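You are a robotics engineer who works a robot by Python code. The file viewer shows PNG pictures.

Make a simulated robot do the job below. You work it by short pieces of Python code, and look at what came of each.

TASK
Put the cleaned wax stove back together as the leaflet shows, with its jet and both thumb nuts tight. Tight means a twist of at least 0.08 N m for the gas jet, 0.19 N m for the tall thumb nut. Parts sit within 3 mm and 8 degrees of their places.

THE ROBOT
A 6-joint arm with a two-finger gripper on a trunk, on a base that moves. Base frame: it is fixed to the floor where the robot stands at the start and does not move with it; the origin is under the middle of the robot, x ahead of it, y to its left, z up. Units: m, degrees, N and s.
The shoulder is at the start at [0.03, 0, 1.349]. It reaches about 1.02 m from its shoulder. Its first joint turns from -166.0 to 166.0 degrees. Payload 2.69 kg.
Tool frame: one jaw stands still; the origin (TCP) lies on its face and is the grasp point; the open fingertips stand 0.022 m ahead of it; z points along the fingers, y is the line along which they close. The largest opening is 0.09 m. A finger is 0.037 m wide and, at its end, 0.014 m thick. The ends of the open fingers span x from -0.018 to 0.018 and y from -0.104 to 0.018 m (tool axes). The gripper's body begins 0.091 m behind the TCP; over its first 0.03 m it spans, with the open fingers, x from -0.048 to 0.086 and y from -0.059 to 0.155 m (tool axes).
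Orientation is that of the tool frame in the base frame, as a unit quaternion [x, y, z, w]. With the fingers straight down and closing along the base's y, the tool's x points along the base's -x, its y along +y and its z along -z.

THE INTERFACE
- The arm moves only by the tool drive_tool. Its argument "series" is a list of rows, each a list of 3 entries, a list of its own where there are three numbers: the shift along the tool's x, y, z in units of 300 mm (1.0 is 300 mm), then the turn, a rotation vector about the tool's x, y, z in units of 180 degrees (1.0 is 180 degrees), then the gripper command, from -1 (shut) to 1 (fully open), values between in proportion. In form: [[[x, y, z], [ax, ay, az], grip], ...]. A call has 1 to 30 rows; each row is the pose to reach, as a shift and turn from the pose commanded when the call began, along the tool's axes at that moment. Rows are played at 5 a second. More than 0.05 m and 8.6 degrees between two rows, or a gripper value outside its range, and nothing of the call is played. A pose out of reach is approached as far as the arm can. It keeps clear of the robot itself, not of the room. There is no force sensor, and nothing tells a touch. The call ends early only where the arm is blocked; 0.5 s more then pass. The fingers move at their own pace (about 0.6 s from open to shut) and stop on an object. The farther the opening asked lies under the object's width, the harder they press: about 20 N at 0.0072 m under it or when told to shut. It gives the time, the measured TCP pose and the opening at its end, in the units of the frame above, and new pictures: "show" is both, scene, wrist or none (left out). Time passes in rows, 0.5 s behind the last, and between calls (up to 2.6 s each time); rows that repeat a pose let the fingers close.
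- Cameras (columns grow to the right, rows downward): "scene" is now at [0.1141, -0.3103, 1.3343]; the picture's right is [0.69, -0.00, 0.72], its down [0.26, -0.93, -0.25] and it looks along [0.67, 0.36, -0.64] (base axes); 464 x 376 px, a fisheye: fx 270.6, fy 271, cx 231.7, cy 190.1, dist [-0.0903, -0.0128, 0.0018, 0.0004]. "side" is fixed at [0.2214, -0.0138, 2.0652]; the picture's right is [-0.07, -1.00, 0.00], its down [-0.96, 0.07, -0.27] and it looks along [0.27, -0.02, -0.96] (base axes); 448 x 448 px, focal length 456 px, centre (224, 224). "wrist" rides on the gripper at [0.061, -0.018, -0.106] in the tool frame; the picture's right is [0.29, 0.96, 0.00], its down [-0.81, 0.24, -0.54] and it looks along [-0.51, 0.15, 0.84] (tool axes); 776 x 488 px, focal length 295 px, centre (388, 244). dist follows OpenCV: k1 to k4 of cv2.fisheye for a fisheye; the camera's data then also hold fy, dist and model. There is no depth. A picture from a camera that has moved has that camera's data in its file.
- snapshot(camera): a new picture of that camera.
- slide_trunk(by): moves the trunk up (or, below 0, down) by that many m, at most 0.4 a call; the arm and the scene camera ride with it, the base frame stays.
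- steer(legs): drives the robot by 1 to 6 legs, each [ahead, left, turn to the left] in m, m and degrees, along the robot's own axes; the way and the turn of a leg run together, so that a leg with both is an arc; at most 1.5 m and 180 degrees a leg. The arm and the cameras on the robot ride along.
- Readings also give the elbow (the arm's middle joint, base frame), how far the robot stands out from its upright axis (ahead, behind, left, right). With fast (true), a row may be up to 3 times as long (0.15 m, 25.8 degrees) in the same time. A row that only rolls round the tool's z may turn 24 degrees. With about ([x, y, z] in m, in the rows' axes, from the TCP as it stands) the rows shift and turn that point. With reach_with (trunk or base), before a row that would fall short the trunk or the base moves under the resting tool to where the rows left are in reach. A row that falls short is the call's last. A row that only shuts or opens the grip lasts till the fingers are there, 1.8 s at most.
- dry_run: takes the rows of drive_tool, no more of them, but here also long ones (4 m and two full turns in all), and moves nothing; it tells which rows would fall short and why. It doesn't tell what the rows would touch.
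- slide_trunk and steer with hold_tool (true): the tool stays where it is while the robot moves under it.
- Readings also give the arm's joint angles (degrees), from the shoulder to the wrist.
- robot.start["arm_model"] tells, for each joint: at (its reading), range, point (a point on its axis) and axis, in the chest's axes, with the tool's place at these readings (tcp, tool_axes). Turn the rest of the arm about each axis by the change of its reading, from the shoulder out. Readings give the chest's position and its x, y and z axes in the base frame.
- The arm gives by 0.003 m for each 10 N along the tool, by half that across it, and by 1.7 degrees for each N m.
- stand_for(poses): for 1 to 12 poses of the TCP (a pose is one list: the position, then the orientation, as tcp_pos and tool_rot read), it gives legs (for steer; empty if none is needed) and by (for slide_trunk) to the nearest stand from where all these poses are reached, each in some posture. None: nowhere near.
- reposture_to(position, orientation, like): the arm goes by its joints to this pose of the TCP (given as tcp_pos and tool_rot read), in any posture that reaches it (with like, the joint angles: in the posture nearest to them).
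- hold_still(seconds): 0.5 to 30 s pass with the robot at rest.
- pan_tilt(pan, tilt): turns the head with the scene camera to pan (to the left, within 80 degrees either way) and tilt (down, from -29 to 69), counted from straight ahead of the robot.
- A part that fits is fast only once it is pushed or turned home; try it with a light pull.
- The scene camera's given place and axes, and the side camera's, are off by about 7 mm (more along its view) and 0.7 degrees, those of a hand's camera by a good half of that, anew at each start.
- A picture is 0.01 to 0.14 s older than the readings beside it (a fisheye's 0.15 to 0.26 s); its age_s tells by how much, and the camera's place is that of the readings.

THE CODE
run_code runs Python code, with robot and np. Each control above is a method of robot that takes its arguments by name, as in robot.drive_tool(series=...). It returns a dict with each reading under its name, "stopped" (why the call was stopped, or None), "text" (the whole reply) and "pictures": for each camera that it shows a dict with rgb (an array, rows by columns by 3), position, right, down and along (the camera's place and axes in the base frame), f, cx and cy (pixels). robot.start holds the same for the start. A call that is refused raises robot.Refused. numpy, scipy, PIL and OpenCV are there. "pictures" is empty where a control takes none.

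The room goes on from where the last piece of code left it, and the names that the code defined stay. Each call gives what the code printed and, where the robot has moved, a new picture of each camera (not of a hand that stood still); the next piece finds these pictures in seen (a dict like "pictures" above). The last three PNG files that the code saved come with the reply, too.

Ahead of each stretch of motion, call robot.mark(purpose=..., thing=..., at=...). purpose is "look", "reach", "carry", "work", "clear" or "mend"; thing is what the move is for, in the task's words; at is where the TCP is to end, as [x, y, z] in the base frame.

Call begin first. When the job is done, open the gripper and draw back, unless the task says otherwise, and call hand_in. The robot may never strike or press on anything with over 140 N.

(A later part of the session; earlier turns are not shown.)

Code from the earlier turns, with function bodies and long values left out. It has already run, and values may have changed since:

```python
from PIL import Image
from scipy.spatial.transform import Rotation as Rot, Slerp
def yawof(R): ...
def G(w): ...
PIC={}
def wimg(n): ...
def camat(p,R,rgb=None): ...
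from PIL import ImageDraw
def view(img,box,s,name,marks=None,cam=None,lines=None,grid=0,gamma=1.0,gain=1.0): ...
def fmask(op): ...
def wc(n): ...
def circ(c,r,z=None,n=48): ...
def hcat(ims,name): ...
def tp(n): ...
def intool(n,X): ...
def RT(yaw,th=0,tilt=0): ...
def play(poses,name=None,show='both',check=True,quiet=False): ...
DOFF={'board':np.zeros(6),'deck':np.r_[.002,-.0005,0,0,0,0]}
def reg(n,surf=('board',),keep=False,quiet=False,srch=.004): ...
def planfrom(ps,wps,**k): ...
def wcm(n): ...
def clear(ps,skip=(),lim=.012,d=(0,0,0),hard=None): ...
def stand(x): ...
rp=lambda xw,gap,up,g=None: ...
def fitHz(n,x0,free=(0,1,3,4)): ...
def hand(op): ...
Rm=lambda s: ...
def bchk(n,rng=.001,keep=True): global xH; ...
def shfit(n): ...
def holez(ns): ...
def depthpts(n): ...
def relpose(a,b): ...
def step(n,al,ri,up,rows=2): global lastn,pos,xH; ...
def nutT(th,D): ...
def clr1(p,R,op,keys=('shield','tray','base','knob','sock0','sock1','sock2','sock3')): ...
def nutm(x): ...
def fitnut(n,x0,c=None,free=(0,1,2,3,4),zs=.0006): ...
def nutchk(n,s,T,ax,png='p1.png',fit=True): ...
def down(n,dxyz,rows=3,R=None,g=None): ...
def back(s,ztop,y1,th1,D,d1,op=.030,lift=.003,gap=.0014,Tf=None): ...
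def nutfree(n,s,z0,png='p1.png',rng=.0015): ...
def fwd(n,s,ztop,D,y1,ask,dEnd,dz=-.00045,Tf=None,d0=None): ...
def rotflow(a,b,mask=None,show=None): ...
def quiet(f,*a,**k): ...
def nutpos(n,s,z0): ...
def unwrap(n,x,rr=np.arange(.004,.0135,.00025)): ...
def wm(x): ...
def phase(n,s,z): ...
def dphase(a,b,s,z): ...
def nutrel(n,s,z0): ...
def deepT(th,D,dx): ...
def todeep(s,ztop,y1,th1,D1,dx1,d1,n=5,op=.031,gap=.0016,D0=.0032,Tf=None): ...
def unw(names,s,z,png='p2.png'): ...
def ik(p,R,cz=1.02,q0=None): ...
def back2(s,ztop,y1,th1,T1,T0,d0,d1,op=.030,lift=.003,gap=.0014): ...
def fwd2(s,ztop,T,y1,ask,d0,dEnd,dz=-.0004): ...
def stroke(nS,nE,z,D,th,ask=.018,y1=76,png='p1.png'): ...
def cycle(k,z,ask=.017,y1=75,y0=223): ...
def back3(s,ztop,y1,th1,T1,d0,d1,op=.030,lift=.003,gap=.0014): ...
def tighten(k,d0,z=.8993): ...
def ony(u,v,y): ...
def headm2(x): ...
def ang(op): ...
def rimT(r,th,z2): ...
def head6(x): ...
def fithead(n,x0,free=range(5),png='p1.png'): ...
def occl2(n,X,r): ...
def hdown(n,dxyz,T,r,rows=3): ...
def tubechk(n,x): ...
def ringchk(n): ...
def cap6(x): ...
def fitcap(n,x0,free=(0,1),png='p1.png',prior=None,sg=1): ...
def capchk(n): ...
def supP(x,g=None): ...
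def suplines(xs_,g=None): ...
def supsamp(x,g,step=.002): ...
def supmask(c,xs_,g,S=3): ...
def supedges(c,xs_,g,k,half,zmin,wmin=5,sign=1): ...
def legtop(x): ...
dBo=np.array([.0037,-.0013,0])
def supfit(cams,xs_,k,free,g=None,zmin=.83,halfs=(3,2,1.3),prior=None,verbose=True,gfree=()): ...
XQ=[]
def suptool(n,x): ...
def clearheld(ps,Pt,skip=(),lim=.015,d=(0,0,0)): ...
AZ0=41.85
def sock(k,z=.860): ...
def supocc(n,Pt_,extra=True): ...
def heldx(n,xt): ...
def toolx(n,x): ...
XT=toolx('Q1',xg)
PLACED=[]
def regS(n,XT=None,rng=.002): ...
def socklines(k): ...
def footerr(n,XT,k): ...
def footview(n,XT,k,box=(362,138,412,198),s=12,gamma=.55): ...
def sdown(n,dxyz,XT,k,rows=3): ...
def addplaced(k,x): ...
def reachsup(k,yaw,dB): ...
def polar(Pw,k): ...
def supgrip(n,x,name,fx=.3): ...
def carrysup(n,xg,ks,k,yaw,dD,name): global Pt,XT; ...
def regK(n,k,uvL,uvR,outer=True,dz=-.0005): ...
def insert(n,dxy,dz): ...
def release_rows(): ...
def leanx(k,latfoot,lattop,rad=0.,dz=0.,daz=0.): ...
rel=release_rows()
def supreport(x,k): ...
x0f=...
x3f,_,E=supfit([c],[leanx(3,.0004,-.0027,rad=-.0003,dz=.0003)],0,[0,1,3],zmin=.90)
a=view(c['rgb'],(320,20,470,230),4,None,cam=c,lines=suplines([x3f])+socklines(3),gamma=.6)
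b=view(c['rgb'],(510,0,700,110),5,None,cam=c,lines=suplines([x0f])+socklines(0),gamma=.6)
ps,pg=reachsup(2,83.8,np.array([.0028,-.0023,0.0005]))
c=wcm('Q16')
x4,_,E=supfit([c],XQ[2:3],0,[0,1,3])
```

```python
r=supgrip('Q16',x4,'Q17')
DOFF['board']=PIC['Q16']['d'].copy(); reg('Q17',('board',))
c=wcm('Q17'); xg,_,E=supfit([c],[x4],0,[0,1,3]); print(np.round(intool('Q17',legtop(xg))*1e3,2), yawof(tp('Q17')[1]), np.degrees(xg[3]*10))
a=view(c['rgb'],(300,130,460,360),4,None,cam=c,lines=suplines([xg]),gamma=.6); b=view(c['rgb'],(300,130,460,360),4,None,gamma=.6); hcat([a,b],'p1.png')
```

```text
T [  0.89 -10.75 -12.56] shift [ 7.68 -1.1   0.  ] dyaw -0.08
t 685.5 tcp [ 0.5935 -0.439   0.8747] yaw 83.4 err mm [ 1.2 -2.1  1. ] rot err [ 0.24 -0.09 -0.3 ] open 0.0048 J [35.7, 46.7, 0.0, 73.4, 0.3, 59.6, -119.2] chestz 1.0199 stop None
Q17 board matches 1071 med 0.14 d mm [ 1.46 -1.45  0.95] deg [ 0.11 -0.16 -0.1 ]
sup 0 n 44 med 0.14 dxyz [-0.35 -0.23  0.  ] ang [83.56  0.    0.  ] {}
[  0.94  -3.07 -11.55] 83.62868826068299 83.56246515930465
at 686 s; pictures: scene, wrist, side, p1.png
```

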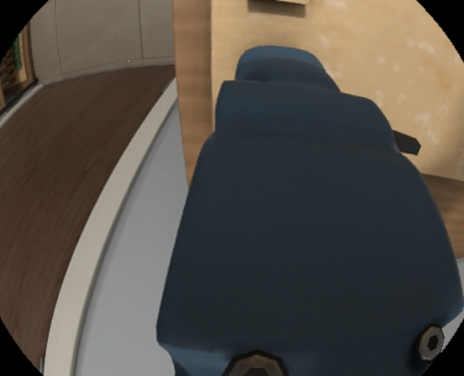

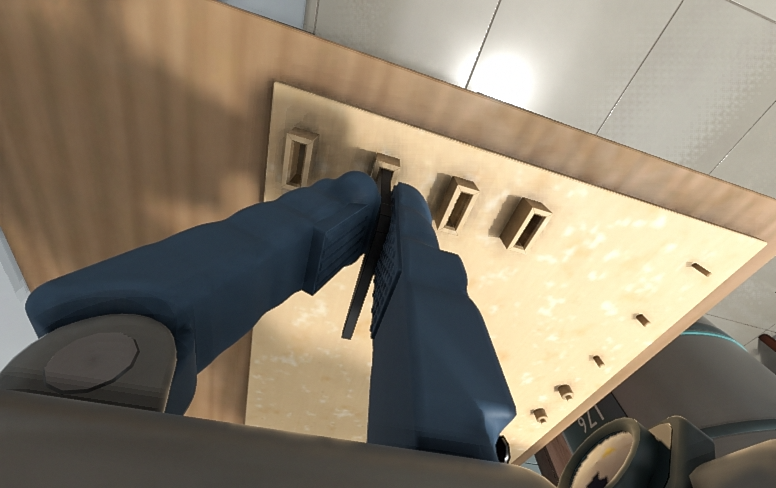

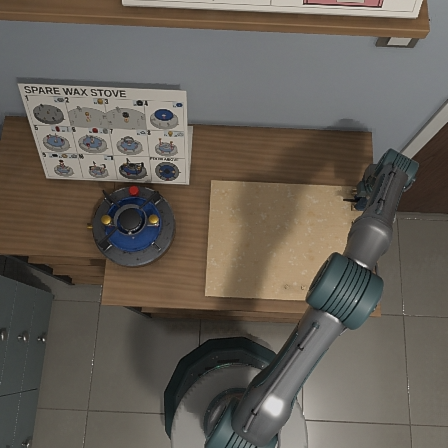

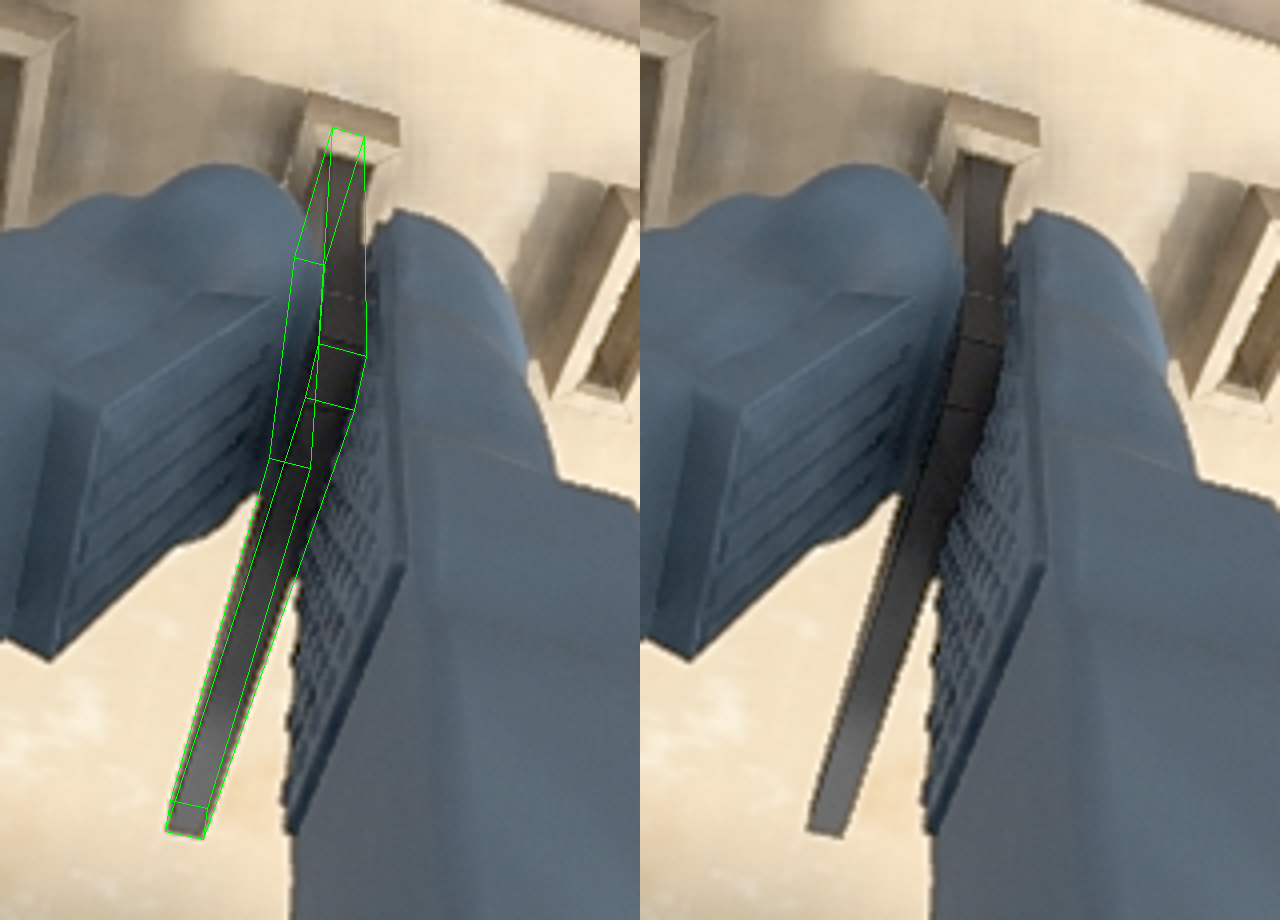

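```python
dD=np.array([.0072,.0003,-.0003])
ps,p1=carrysup('Q17',xg,2,2,AZ0+.15,dD,'Q18')
robot.mark(purpose='carry',thing='pan support',at=[float(a) for a in p1-[0,0,.021]])
r=play(ps,'Q18',show='wrist')
PIC['Q18']['d']=np.r_[dD,.0004,.002,-.001]
footview('Q18',XT,2)
c=wc('Q18'); view(c['rgb'],(200,100,660,400),3,'p2.png',cam=c,lines=suplines([heldx('Q18',XT)]+PLACED)+[circ([.5854,.2001,.9036],.029),circ([.5885,.2635,.8994],.0124)],gamma=.6)
```

```text
TF [ 1.11 -2.88 64.25]
[0.5064 0.1397 0.9296] (array([-22.,  22.,   0., 109.,   0.,  49., -20.]), 0.0)
8 rows;
13 rows;
held: 
held: sock2 5.0@12, tray 6.2@12
t 691.0 tcp [0.5127 0.1378 0.9296] yaw 41.6 err mm [ 6.3 -1.9  0. ] rot err [-0.15  0.07 -0.42] open 0.0048 J [-21.9, 21.8, 0.0, 108.7, -0.1, 49.3, -19.4] chestz 1.0196 stop None
at 691 s; pictures: scene, wrist, side, p1.png, p2.png
```

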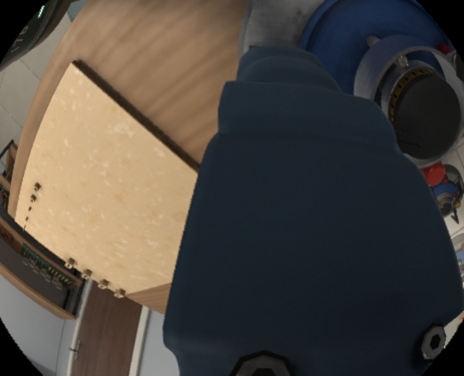

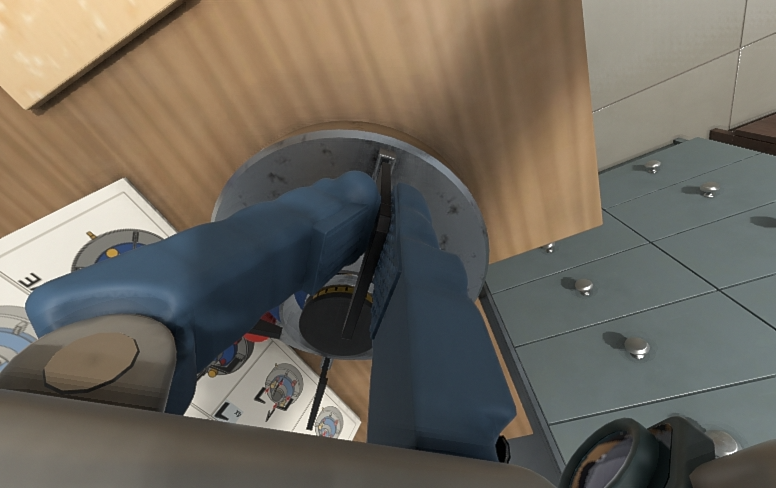

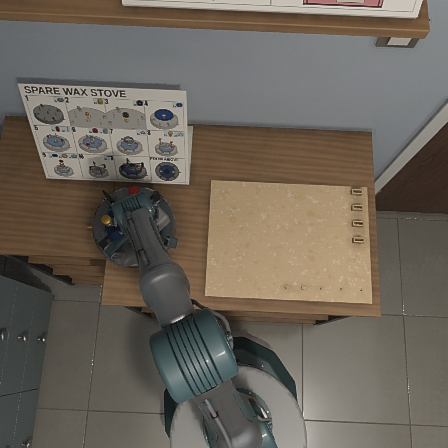

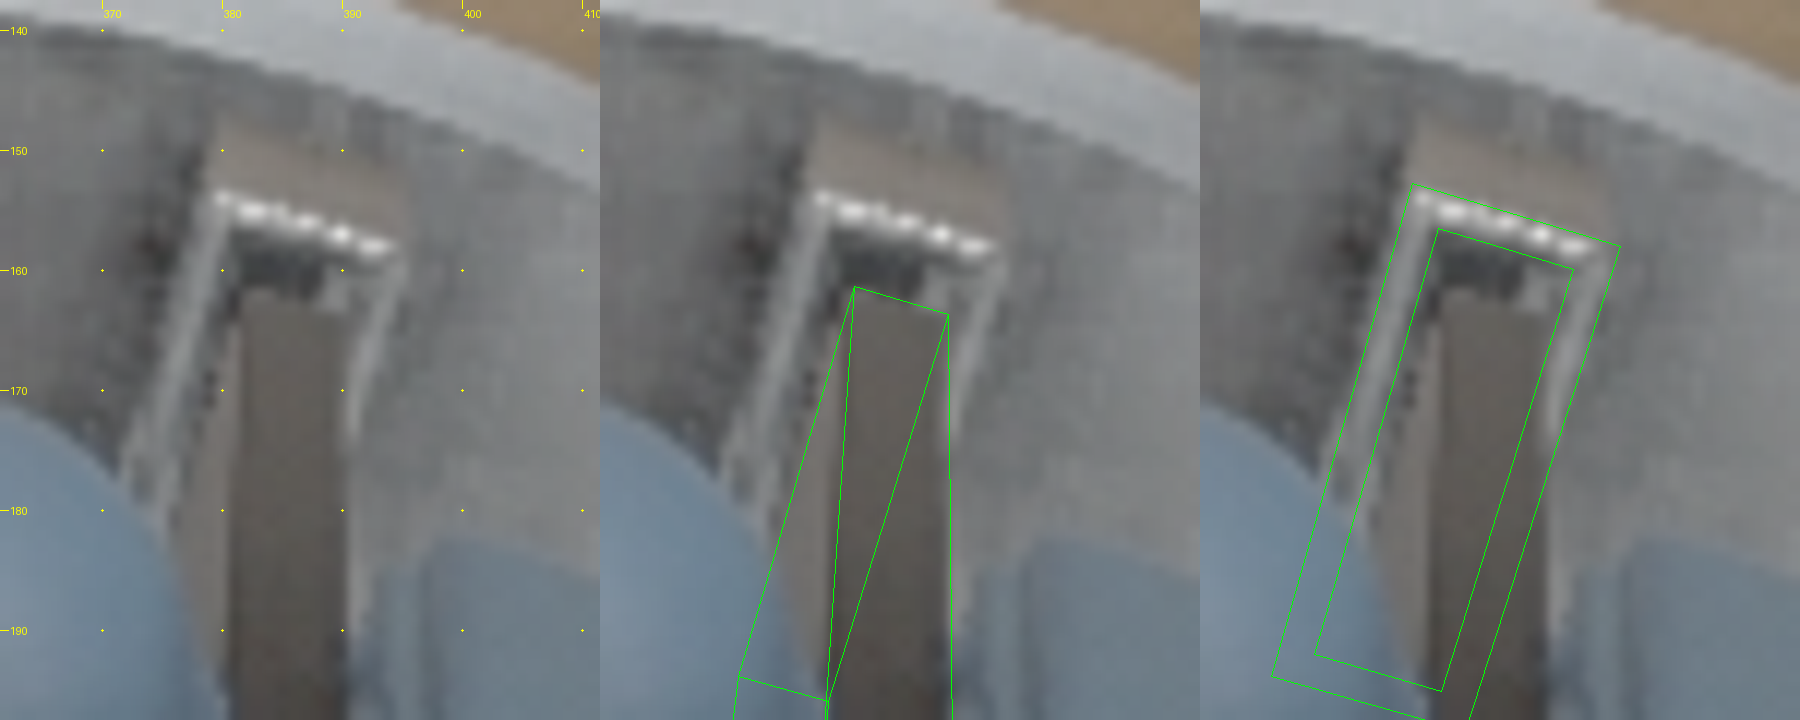

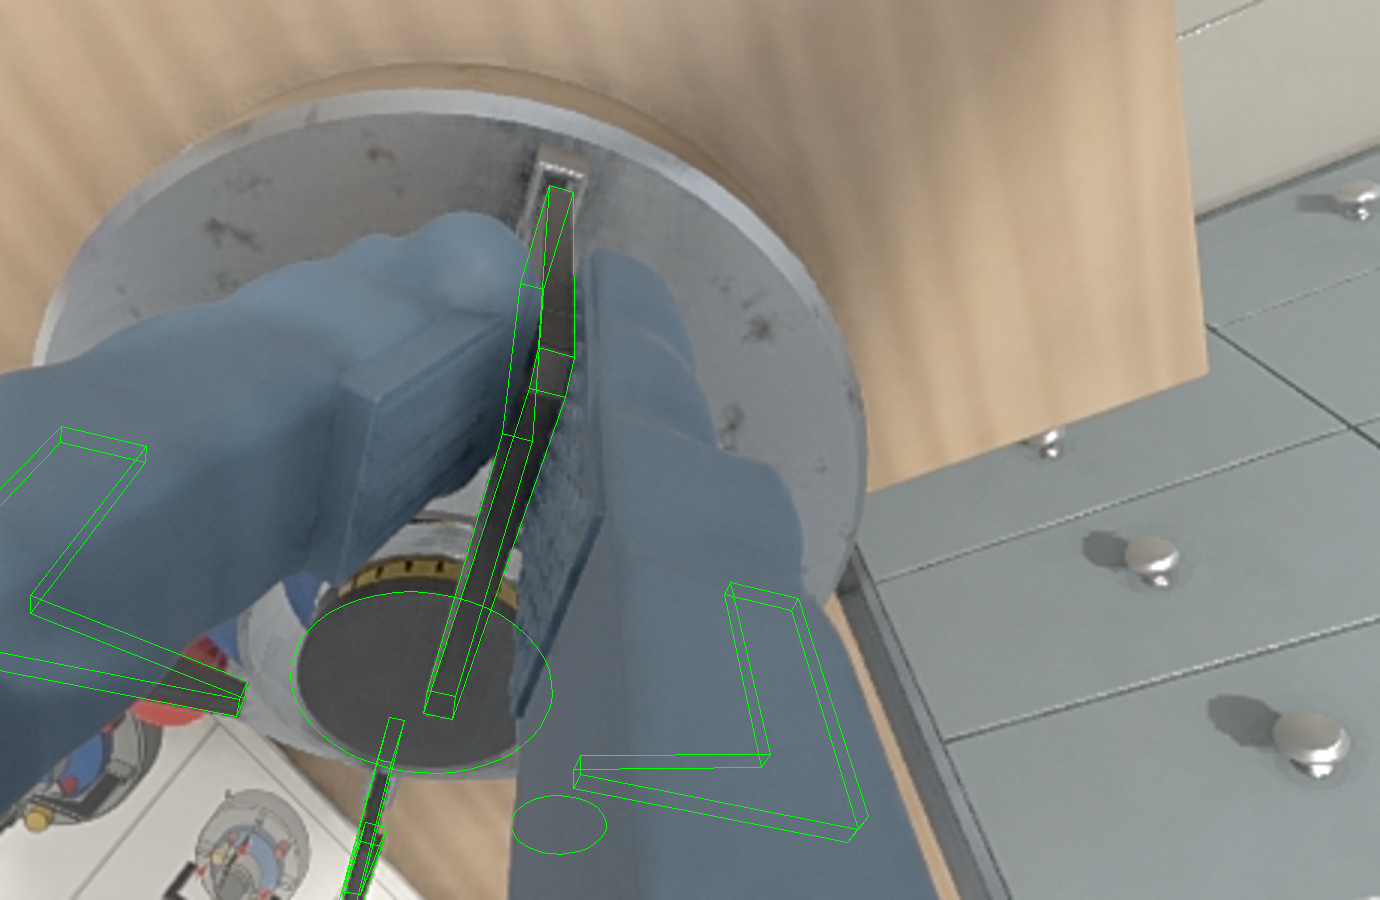

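```python
regK('Q18',2,(379.0,152.9),(395.9,158.2)); e=footerr('Q18',XT,2)
r=insert('Q19',[.15,-.15],-22.2)
PIC['Q19']['d']=PIC['Q18']['d']+[0,0,.0015,0,0,0]; e=footerr('Q19',XT,2); footview('Q19',XT,2)
c=wc('Q19'); view(c['rgb'],(200,100,660,440),3,'p2.png',cam=c,lines=suplines([heldx('Q19',XT)]+PLACED)+[circ([.5854,.2001,.9036],.029),circ([.5851,.2001,.8946],.0436)],gamma=.6)
```

```text
width 10.8 d [ 6.98  0.39 -0.5 ]
Q18 foot-socket mm [-0.35  0.12  4.8 ] radial 0.19 lateral -0.32 az err -0.03 tilt [0.05 0.31]
t 692.6 tcp [0.5128 0.1375 0.9099] yaw 41.6 err mm [ 6.3 -2.   2.5] rot err [-0.24 -0.34 -0.42] open 0.0048 J [-22.0, 23.4, 0.0, 110.0, -0.3, 46.2, -19.2] chestz 1.0197 stop None
Q19 foot-socket mm [ -0.2   -0.03 -15.9 ] radial 0.17 lateral -0.11 az err -0.03 tilt [0.05 0.31]
at 693 s; pictures: scene, wrist, side, p1.png, p2.png
```

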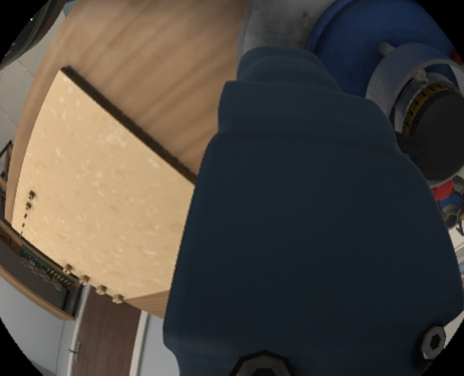

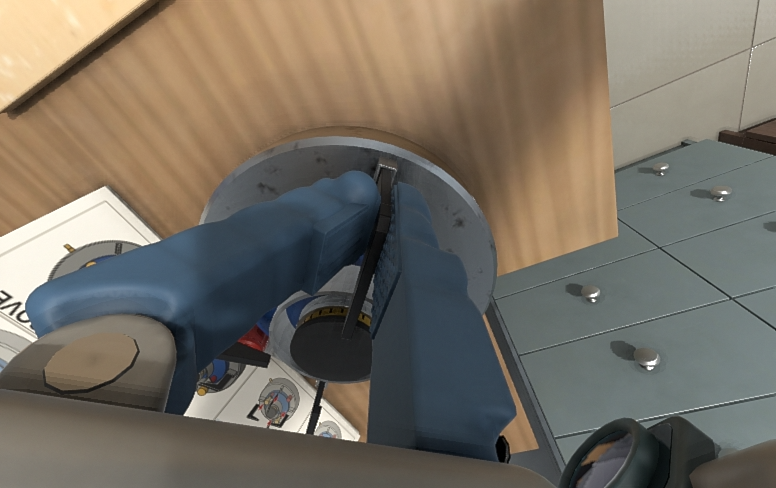

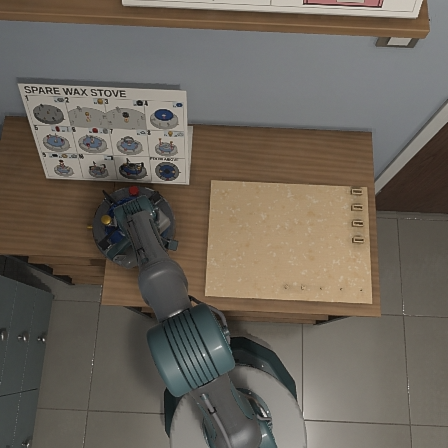

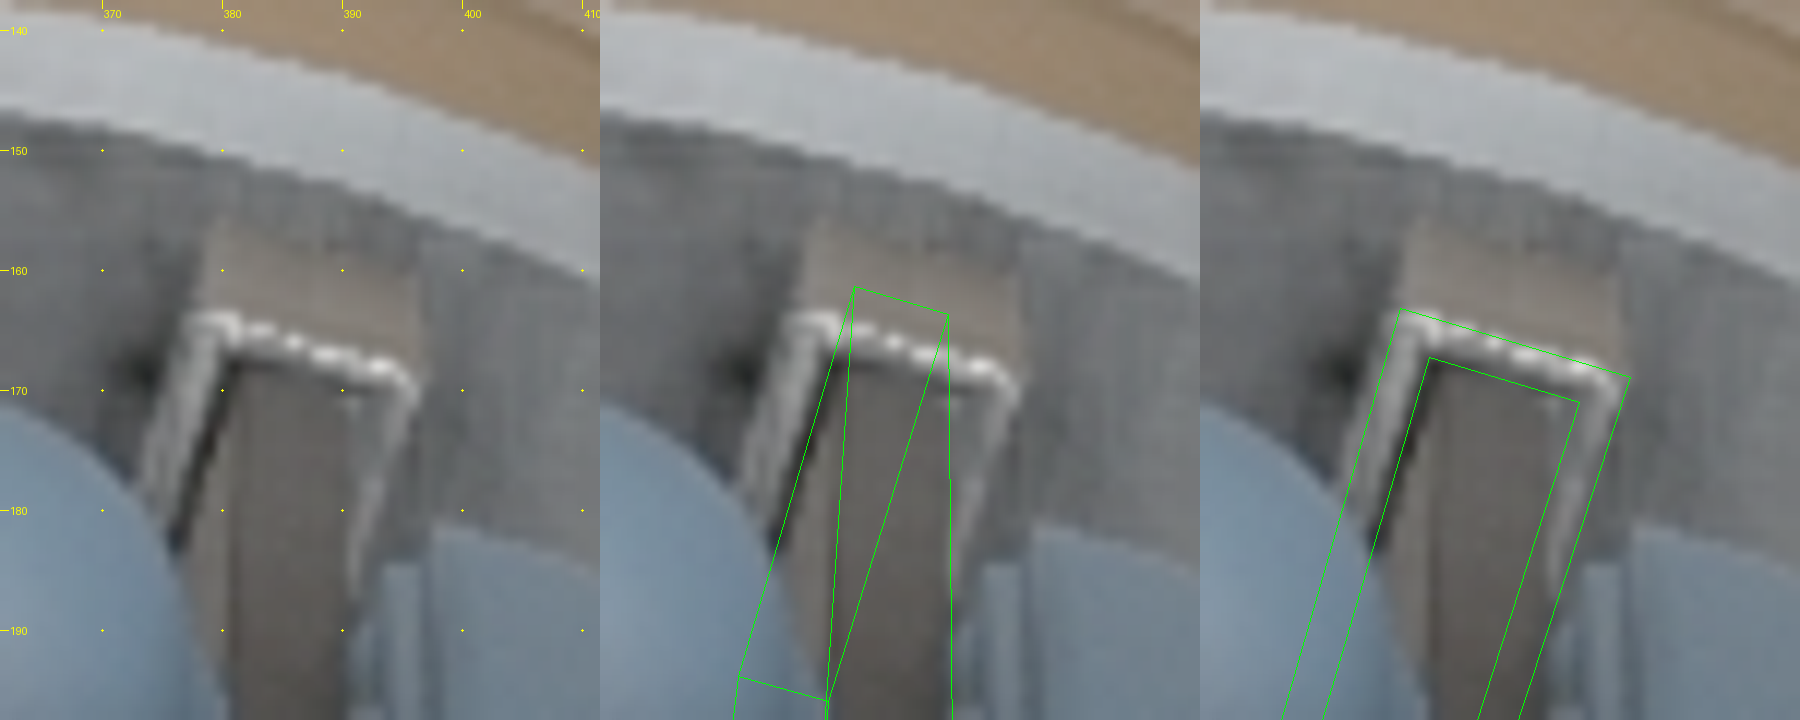

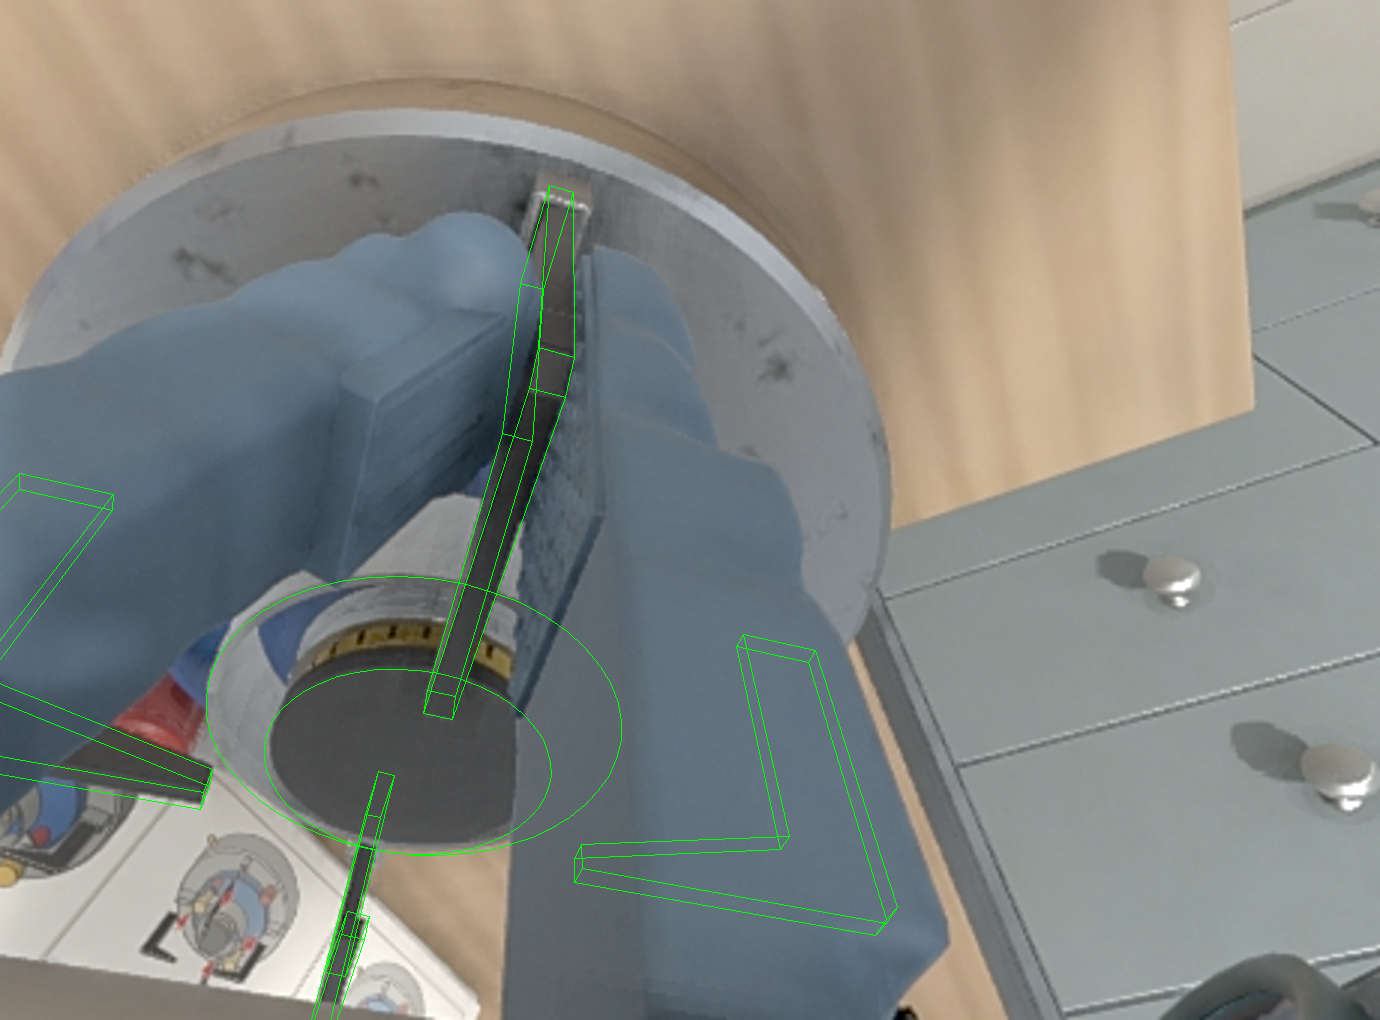

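```python
addplaced(2,heldx('Q19',XT))
fm=fmask(.09)
# use a real picture with the gripper fully open as the occlusion guide
full=[n for n in PIC if 'wrist' in PIC[n]['r']['pictures'] and PIC[n]['r']['opening']>.085]; print(full)
ims=[]
cands=[([.47,.15,1.04],42,25),([.46,.13,1.04],35,35),([.47,.19,1.03],42,12),([.48,.13,1.03],42,35)]
for p,yw,pt in cands:
    R=RT(yw)*Rot.from_rotvec([0,-np.radians(pt),0]); c=camat(np.array(p)+[.007,0,0],R,wimg(full[0]))
    print(R.apply([0,0,1]).round(2),ik(p,R,1.02))
    ims.append(view((c['rgb']*.6).astype(np.uint8),(0,0,776,488),1,None,cam=c,lines=suplines(PLACED)+[circ([.5854,.2001,.9036],.029),circ([.5851,.2001,.844],.116)]))
W=Image.new('RGB',(1552,976))
for i,im in enumerate(ims): W.paste(im,((i%2)*776,(i//2)*488))
W.save('p1.png')
```

```text
['R0', 'R1', 'R2', 'R3', 'R4', 'R5', 'R6', 'R7', 'R11', 'R12', 'R13', 'R14', 'R15', 'R19']
[ 0.31  0.28 -0.91] (array([-20.,  -0.,   0., 123.,  16.,  35., -33.]), 0.0)
[ 0.47  0.33 -0.82] (array([-18.,  -6.,   0., 133.,  27.,  21., -39.]), 0.0)
[ 0.15  0.14 -0.98] (array([-28.,   8.,   0., 112.,   4.,  48., -17.]), 0.0)
[ 0.43  0.38 -0.82] (array([-15.,  -2.,   0., 131.,  40.,  25., -60.]), 0.0)
at 693 s; pictures: p1.png
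```

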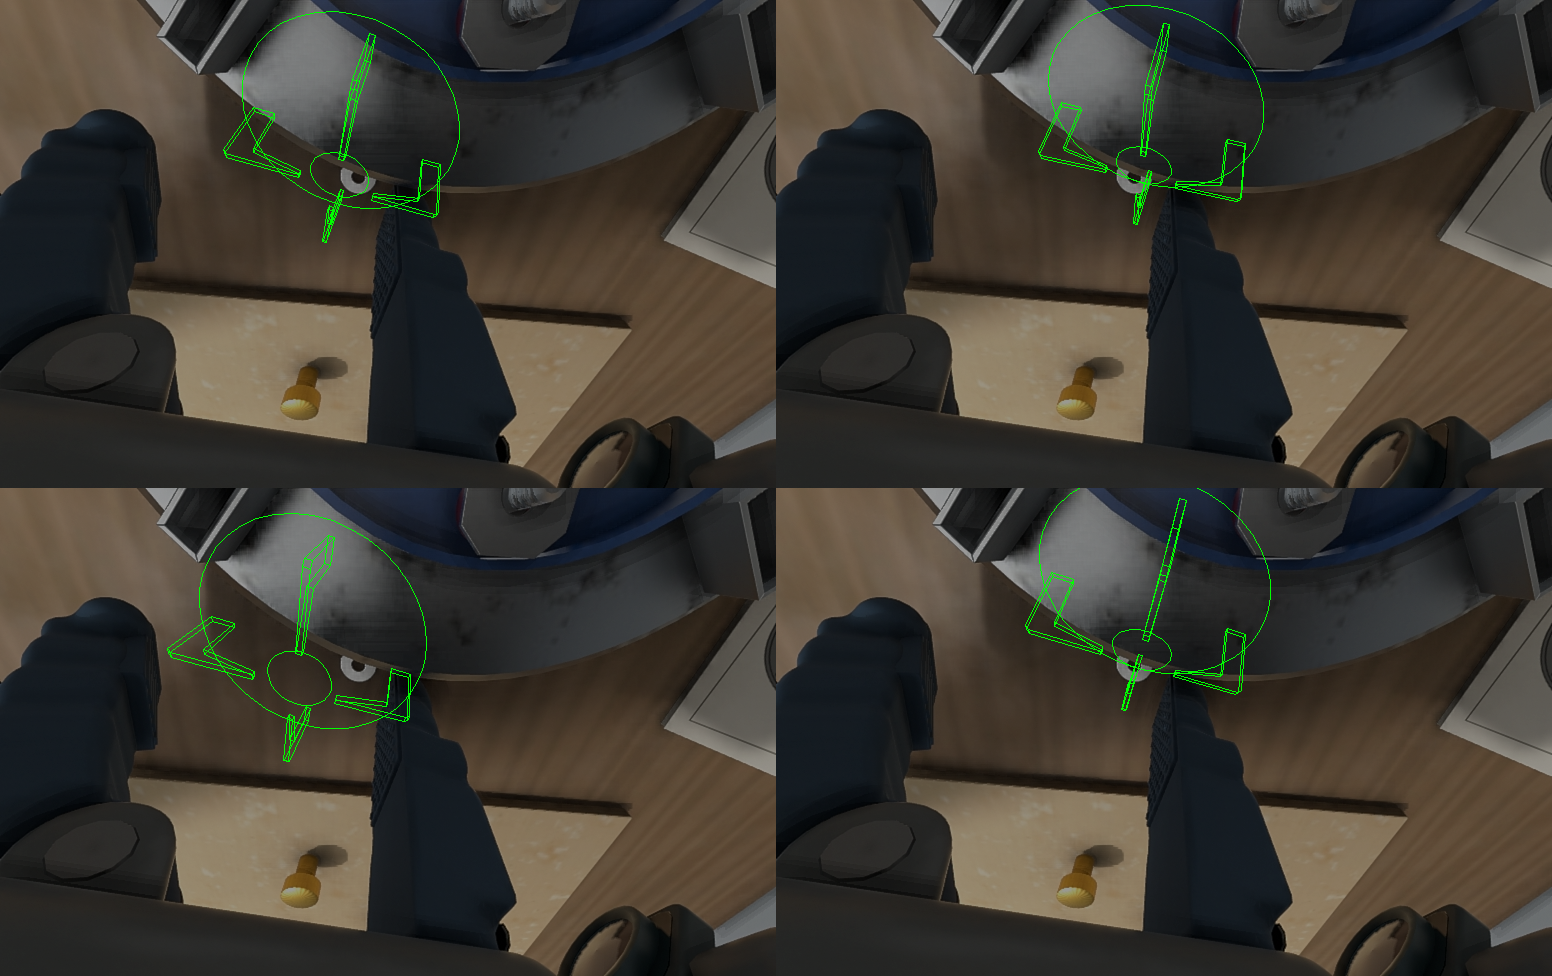

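```python
rel=release_rows()
Rf=RT(36)*Rot.from_rotvec([0,-np.radians(24),0]); pf=np.array([.478,.135,1.075])
ps=planfrom(rel,[(rel[-1][0]+[0,0,.035],None,G(.04),.03),(pf,Rf,1.)],blend=.02,ease=False,w=6.)
ps.insert(len(ps)-1,((ps[-2][0]*.35+pf*.65),Rot.from_rotvec((ps[-2][1].inv()*Rf).as_rotvec()*0)*ps[-2][1]*Rot.from_rotvec((ps[-2][1].inv()*Rf).as_rotvec()*.65),1.))
clear(ps[5:],d=[.007,0,0],hard=.002); print(ik(pf,Rf,1.02))
for q in ps: print(np.round(q[0],4),round((q[2]+1)*45,1))
robot.mark(purpose='clear',thing='pan support',at=[float(a) for a in pf])
r=play(ps,'Q20',show='wrist')
PIC['Q20']['d']=np.r_[.006,0,-.001,0,0,0]; c=wc('Q20')
a=view(c['rgb'],(220,0,520,260),3,None,cam=c,lines=suplines(PLACED)+sum([socklines(k) for k in range(4)],[]),gamma=.7); b=view(c['rgb'],(220,0,520,260),3,None,gamma=.7); hcat([a,b],'p1.png')
```

```text
8 rows; fix-parm2 5.9@0, fix-pleg2 5.9@0
(array([-20.,  -2.,   0., 119.,  10.,  40., -23.]), 0.0)
[0.5065 0.1395 0.9089] 3.4
[0.5065 0.1395 0.9089] 6.8
[0.5058 0.1403 0.9089] 6.8
[0.5048 0.1414 0.9109] 16.0
[0.5038 0.1425 0.9249] 20.0
[0.5038 0.1425 0.9479] 20.0
[0.5036 0.1424 0.9734] 37.1
[0.4991 0.1411 0.9997] 51.5
[0.4938 0.1396 1.0186] 64.2
[0.4885 0.1381 1.0374] 77.0
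[0.4833 0.1365 1.0562] 89.7
[0.4798 0.1355 1.0684] 90.0
[0.478 0.135 1.075] 90.0
t 695.7 tcp [0.481  0.1341 1.0751] yaw 36.0 err mm [ 3.  -0.9  0.1] rot err [-0.41  0.09 -0.11] open 0.0896 J [-19.7, -2.2, 0.0, 119.0, 9.4, 40.5, -22.1] chestz 1.0193 stop None
at 696 s; pictures: scene, wrist, side, p1.png
```

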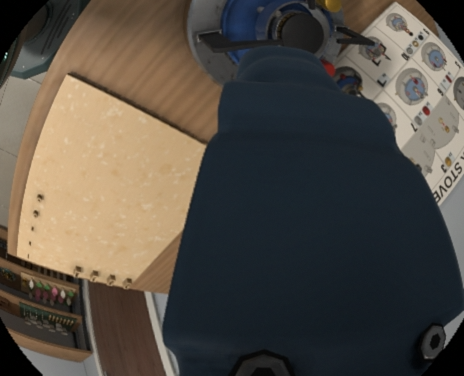

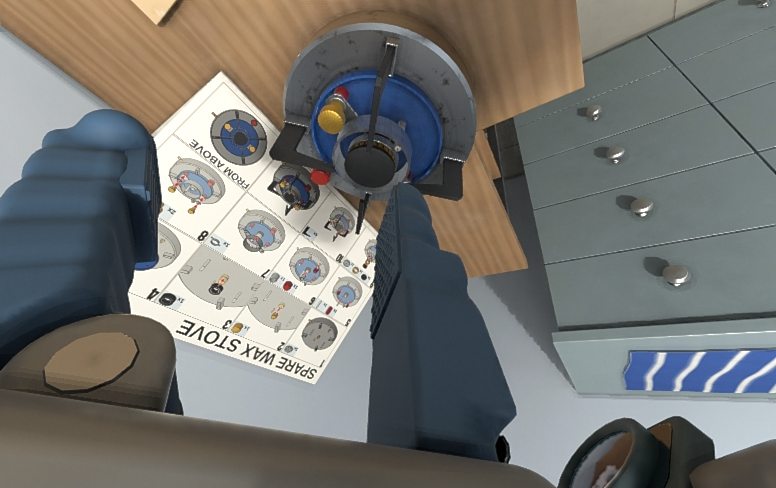

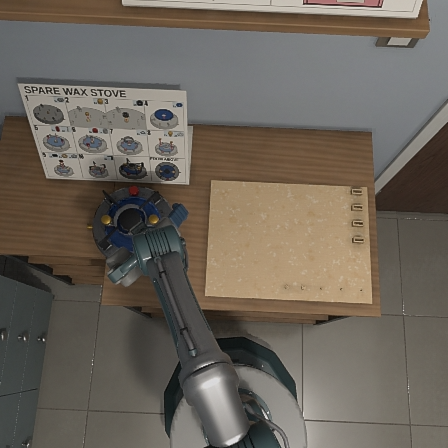

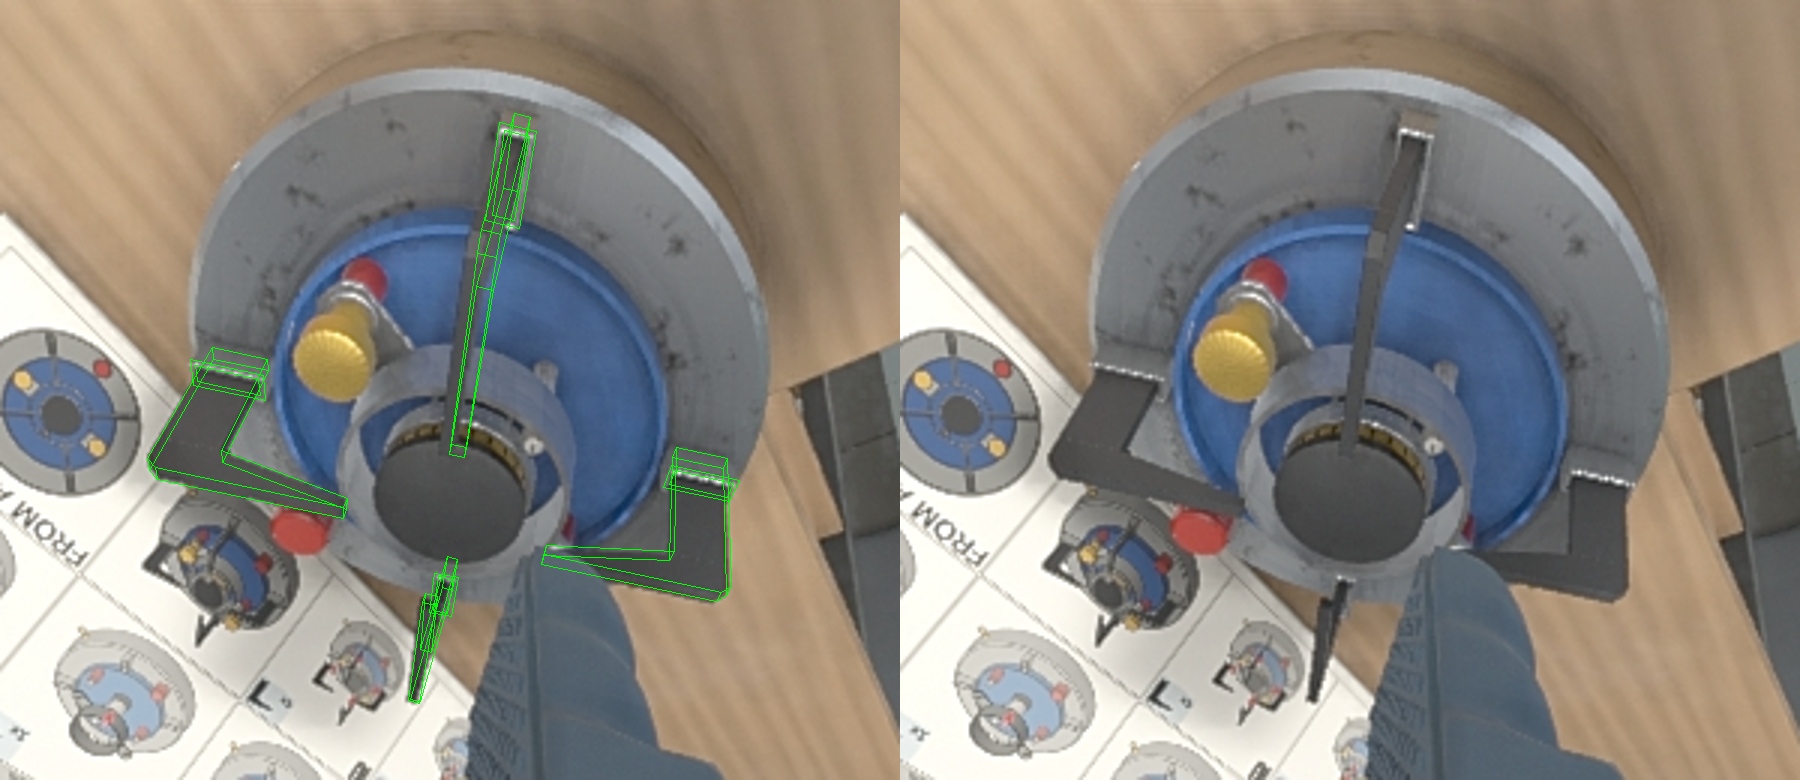

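```python
PLACED[3]=leanx(2,-.0004,.0027,dz=.0003)
DOFF['deck']=np.r_[.006,0,-.001,0,0,0]; regS('Q20',rng=.001); c=wcm('Q20')
ks=[0,1,3,2]; FIN=[]
for i,k in enumerate(ks):
    if k==2: x,_,E=supfit([c],PLACED,i,[0,1,3],zmin=.90,halfs=(2,1.5,1.2),prior=np.array([.001,.001,1,.003,1,1]))
    else: x,_,E=supfit([c],PLACED,i,[0,1],zmin=.88,halfs=(2,1.5,1.2),prior=np.array([.0005,.0005,1,.003,1,1]))
    supreport(x,k); FIN.append(x)
a=view(c['rgb'],(260,20,480,240),4,None,cam=c,lines=suplines(FIN)+[circ([.5854,.2001,.9036],.0284),circ([.5813,.1366,.8994],.0124)],gamma=.6); b=view(c['rgb'],(260,20,480,240),4,None,gamma=.6); hcat([a,b],'p1.png')
view(seen['side']['rgb'],(0,60,400,330),4,'p2.png',gamma=.8)
```

```text
Q20 edges 81 med 0.10 d mm [ 4.51 -0.26 -0.49] deg [-0.06  0.   -0.  ]
scores [68, 68, 68, 68]
sup 0 n 78 med 0.18 dxyz [ 0.79 -0.2   0.  ] ang [221.66   2.46   1.2 ] {}
sock 0 foot [96.04  0.15] top outer [101.91  -3.35] tip [37.01 -3.11] z [0.844  0.9197 0.9188] lean 2.7
sup 1 n 71 med 0.17 dxyz [0.13 0.76 0.  ] ang [-48.12  -0.12   0.26] {}
sock 1 foot [94.27 -0.46] top outer [101.02  -0.82] tip [36.12 -0.85] z [0.8441 0.9199 0.9198] lean 0.3
sup 2 n 95 med 0.10 dxyz [-0.66 -0.56  0.  ] ang [492.09   1.56  -1.75] {}
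sock 3 foot [94.04 -0.13] top outer [100.9  -3.2] tip [36.   -3.48] z [0.8446 0.9203 0.9203] lean 2.3
sup 3 n 74 med 0.20 dxyz [ 0.08 -0.47  0.  ] ang [401.73   1.75   1.56] {}
sock 2 foot [94.55  0.03] top outer [101.42   3.11] tip [36.51  3.24] z [0.8446 0.9203 0.9203] lean 2.3
at 696 s; pictures: p1.png, p2.png
```

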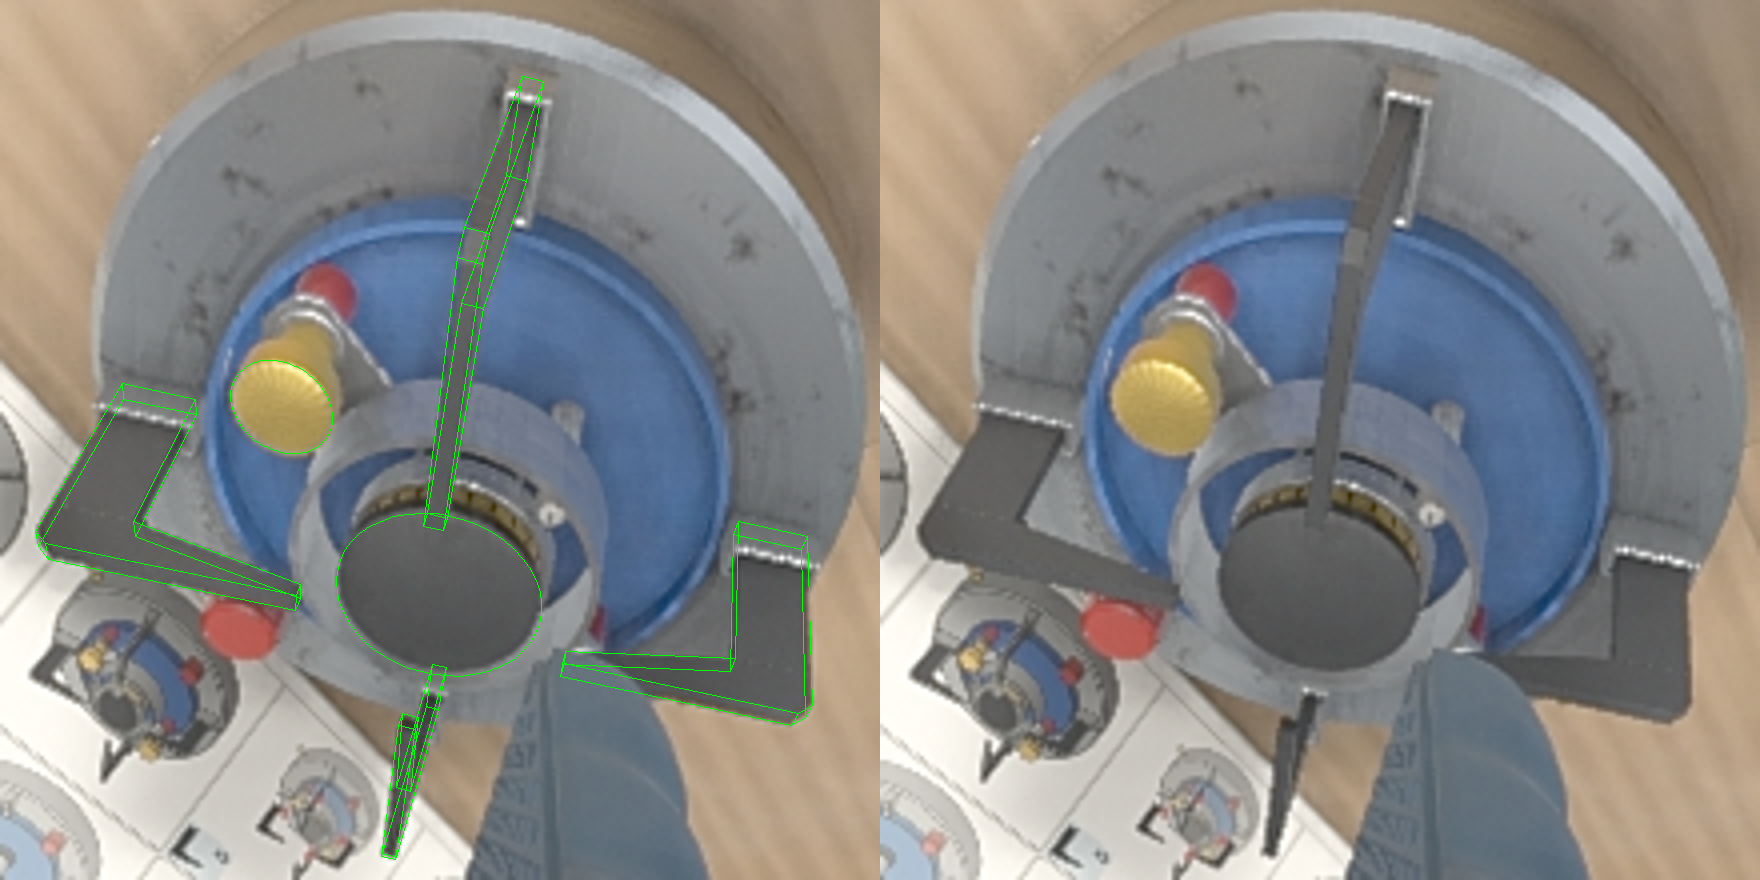

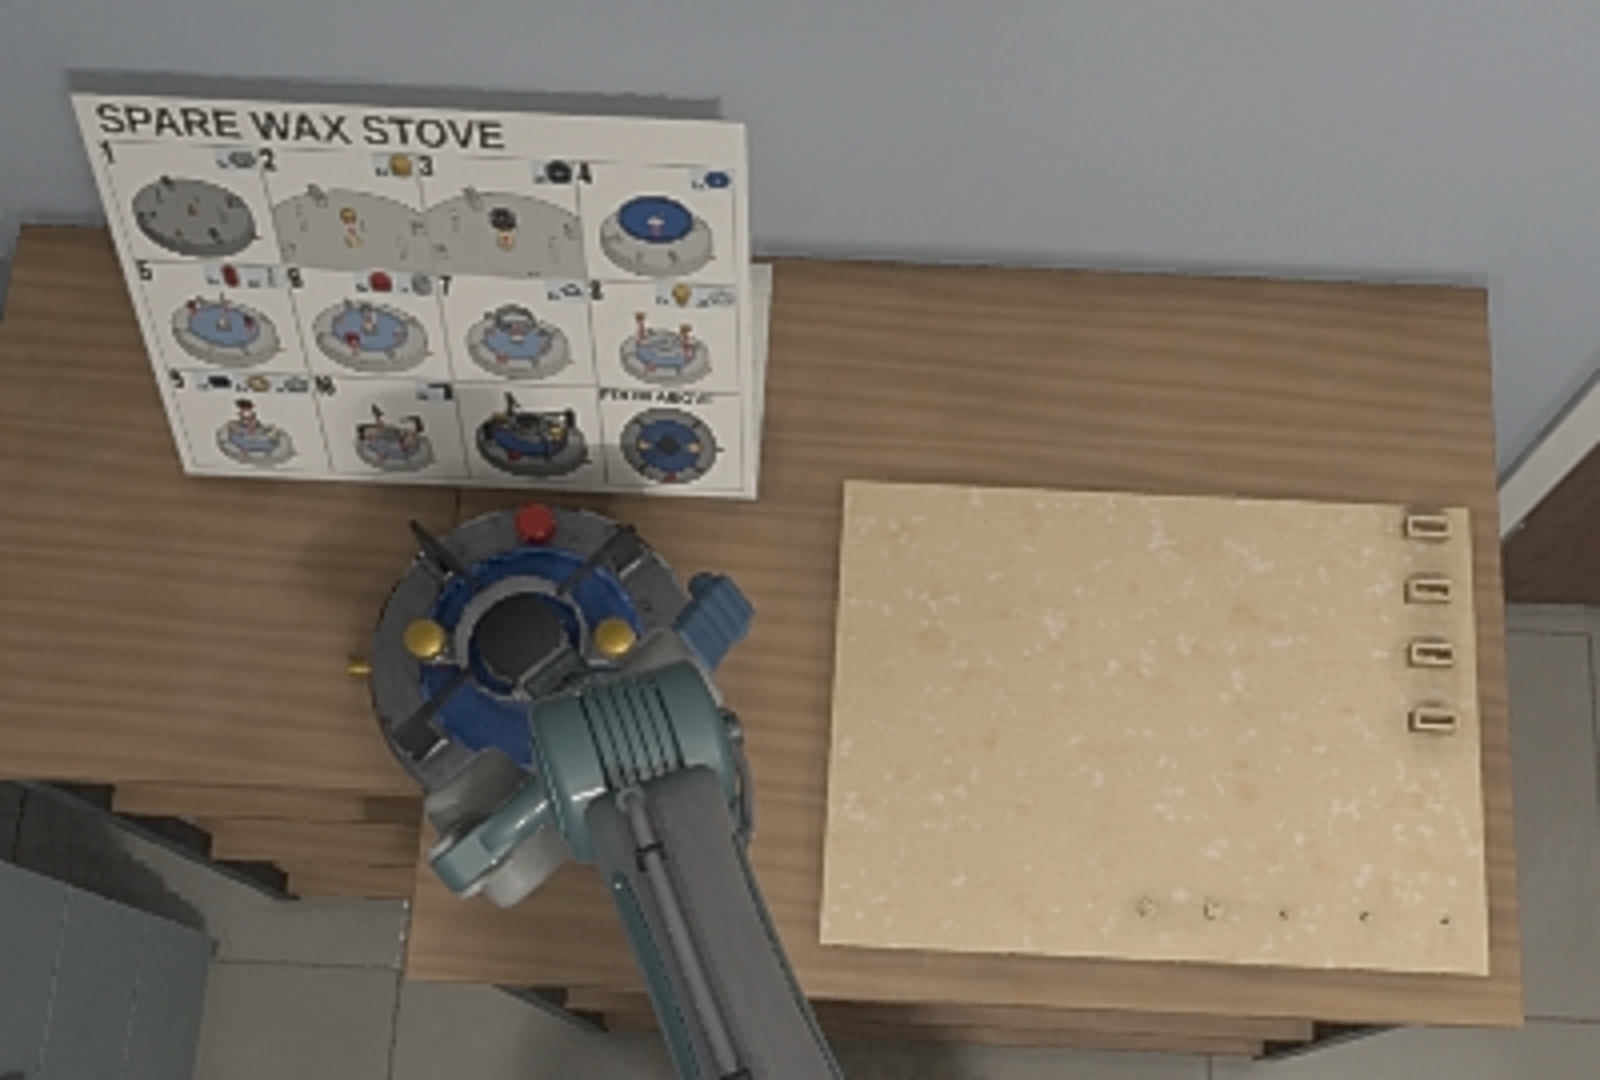

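```python
for n in ['J16','J17','J18','J19','J20','J21','J22','J23','J24','J25','J26','J27','J28']:
    e=PIC[n]; r_=e['r']; er=np.degrees((Rot.from_quat(r_['tool_rot'])*e['R'].inv()).as_rotvec())
    print(n,'yaw cmd %.1f'%yawof(e['R']),'z %.4f'%e['p'][2],'open %.1f cmd %.1f'%(r_['opening']*1e3,(e['g']+1)*45),'rot err',np.round(er,2))
ims=[]
for n in ['J21','J22','J23','J25','J26','J27']:
    im=view(wimg(n),(310,150,420,260),4,None,gamma=.7); ImageDraw.Draw(im).text((5,5),n,fill=(0,255,255)); ims.append(im)
W=Image.new('RGB',(1320,880))
for i,im in enumerate(ims): W.paste(im,((i%3)*440,(i//3)*440))
W.save('p1.png')
```

```text
J16 yaw cmd -155.0 z 0.8762 open 15.9 cmd 8.0 rot err [-0.28 -0.   -0.29]
J17 yaw cmd 60.0 z 0.8753 open 15.3 cmd 8.0 rot err [-0.14 -0.03 -0.37]
J18 yaw cmd -120.0 z 0.8744 open 15.5 cmd 8.0 rot err [-0.09  0.18 -0.24]
J19 yaw cmd -155.0 z 0.8746 open 23.5 cmd 23.0 rot err [-0.15 -0.07 -0.05]
J20 yaw cmd -155.0 z 0.8736 open 15.5 cmd 0.0 rot err [-0.15 -0.07 -0.05]
J21 yaw cmd 115.0 z 0.8731 open 15.5 cmd 0.0 rot err [ 0.07 -0.26 -0.14]
J22 yaw cmd 60.0 z 0.8730 open 15.5 cmd 0.0 rot err [-0.18 -0.19 -0.38]
J23 yaw cmd -120.0 z 0.8728 open 14.9 cmd 0.0 rot err [-0.11  0.19  0.01]
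J24 yaw cmd -155.0 z 0.8741 open 23.7 cmd 23.0 rot err [-0.12 -0.21 -0.38]
J25 yaw cmd -155.0 z 0.8741 open 15.7 cmd 0.0 rot err [-0.25 -0.12 -0.39]
J26 yaw cmd 60.0 z 0.8740 open 15.1 cmd 0.0 rot err [-0.23  0.15 -0.1 ]
J27 yaw cmd -120.0 z 0.8735 open 16.1 cmd 0.0 rot err [-0.15  0.28 -0.25]
J28 yaw cmd -120.0 z 0.8740 open 20.0 cmd 19.5 rot err [-0.23 -0.04 -0.34]
at 696 s; pictures: p1.png
```

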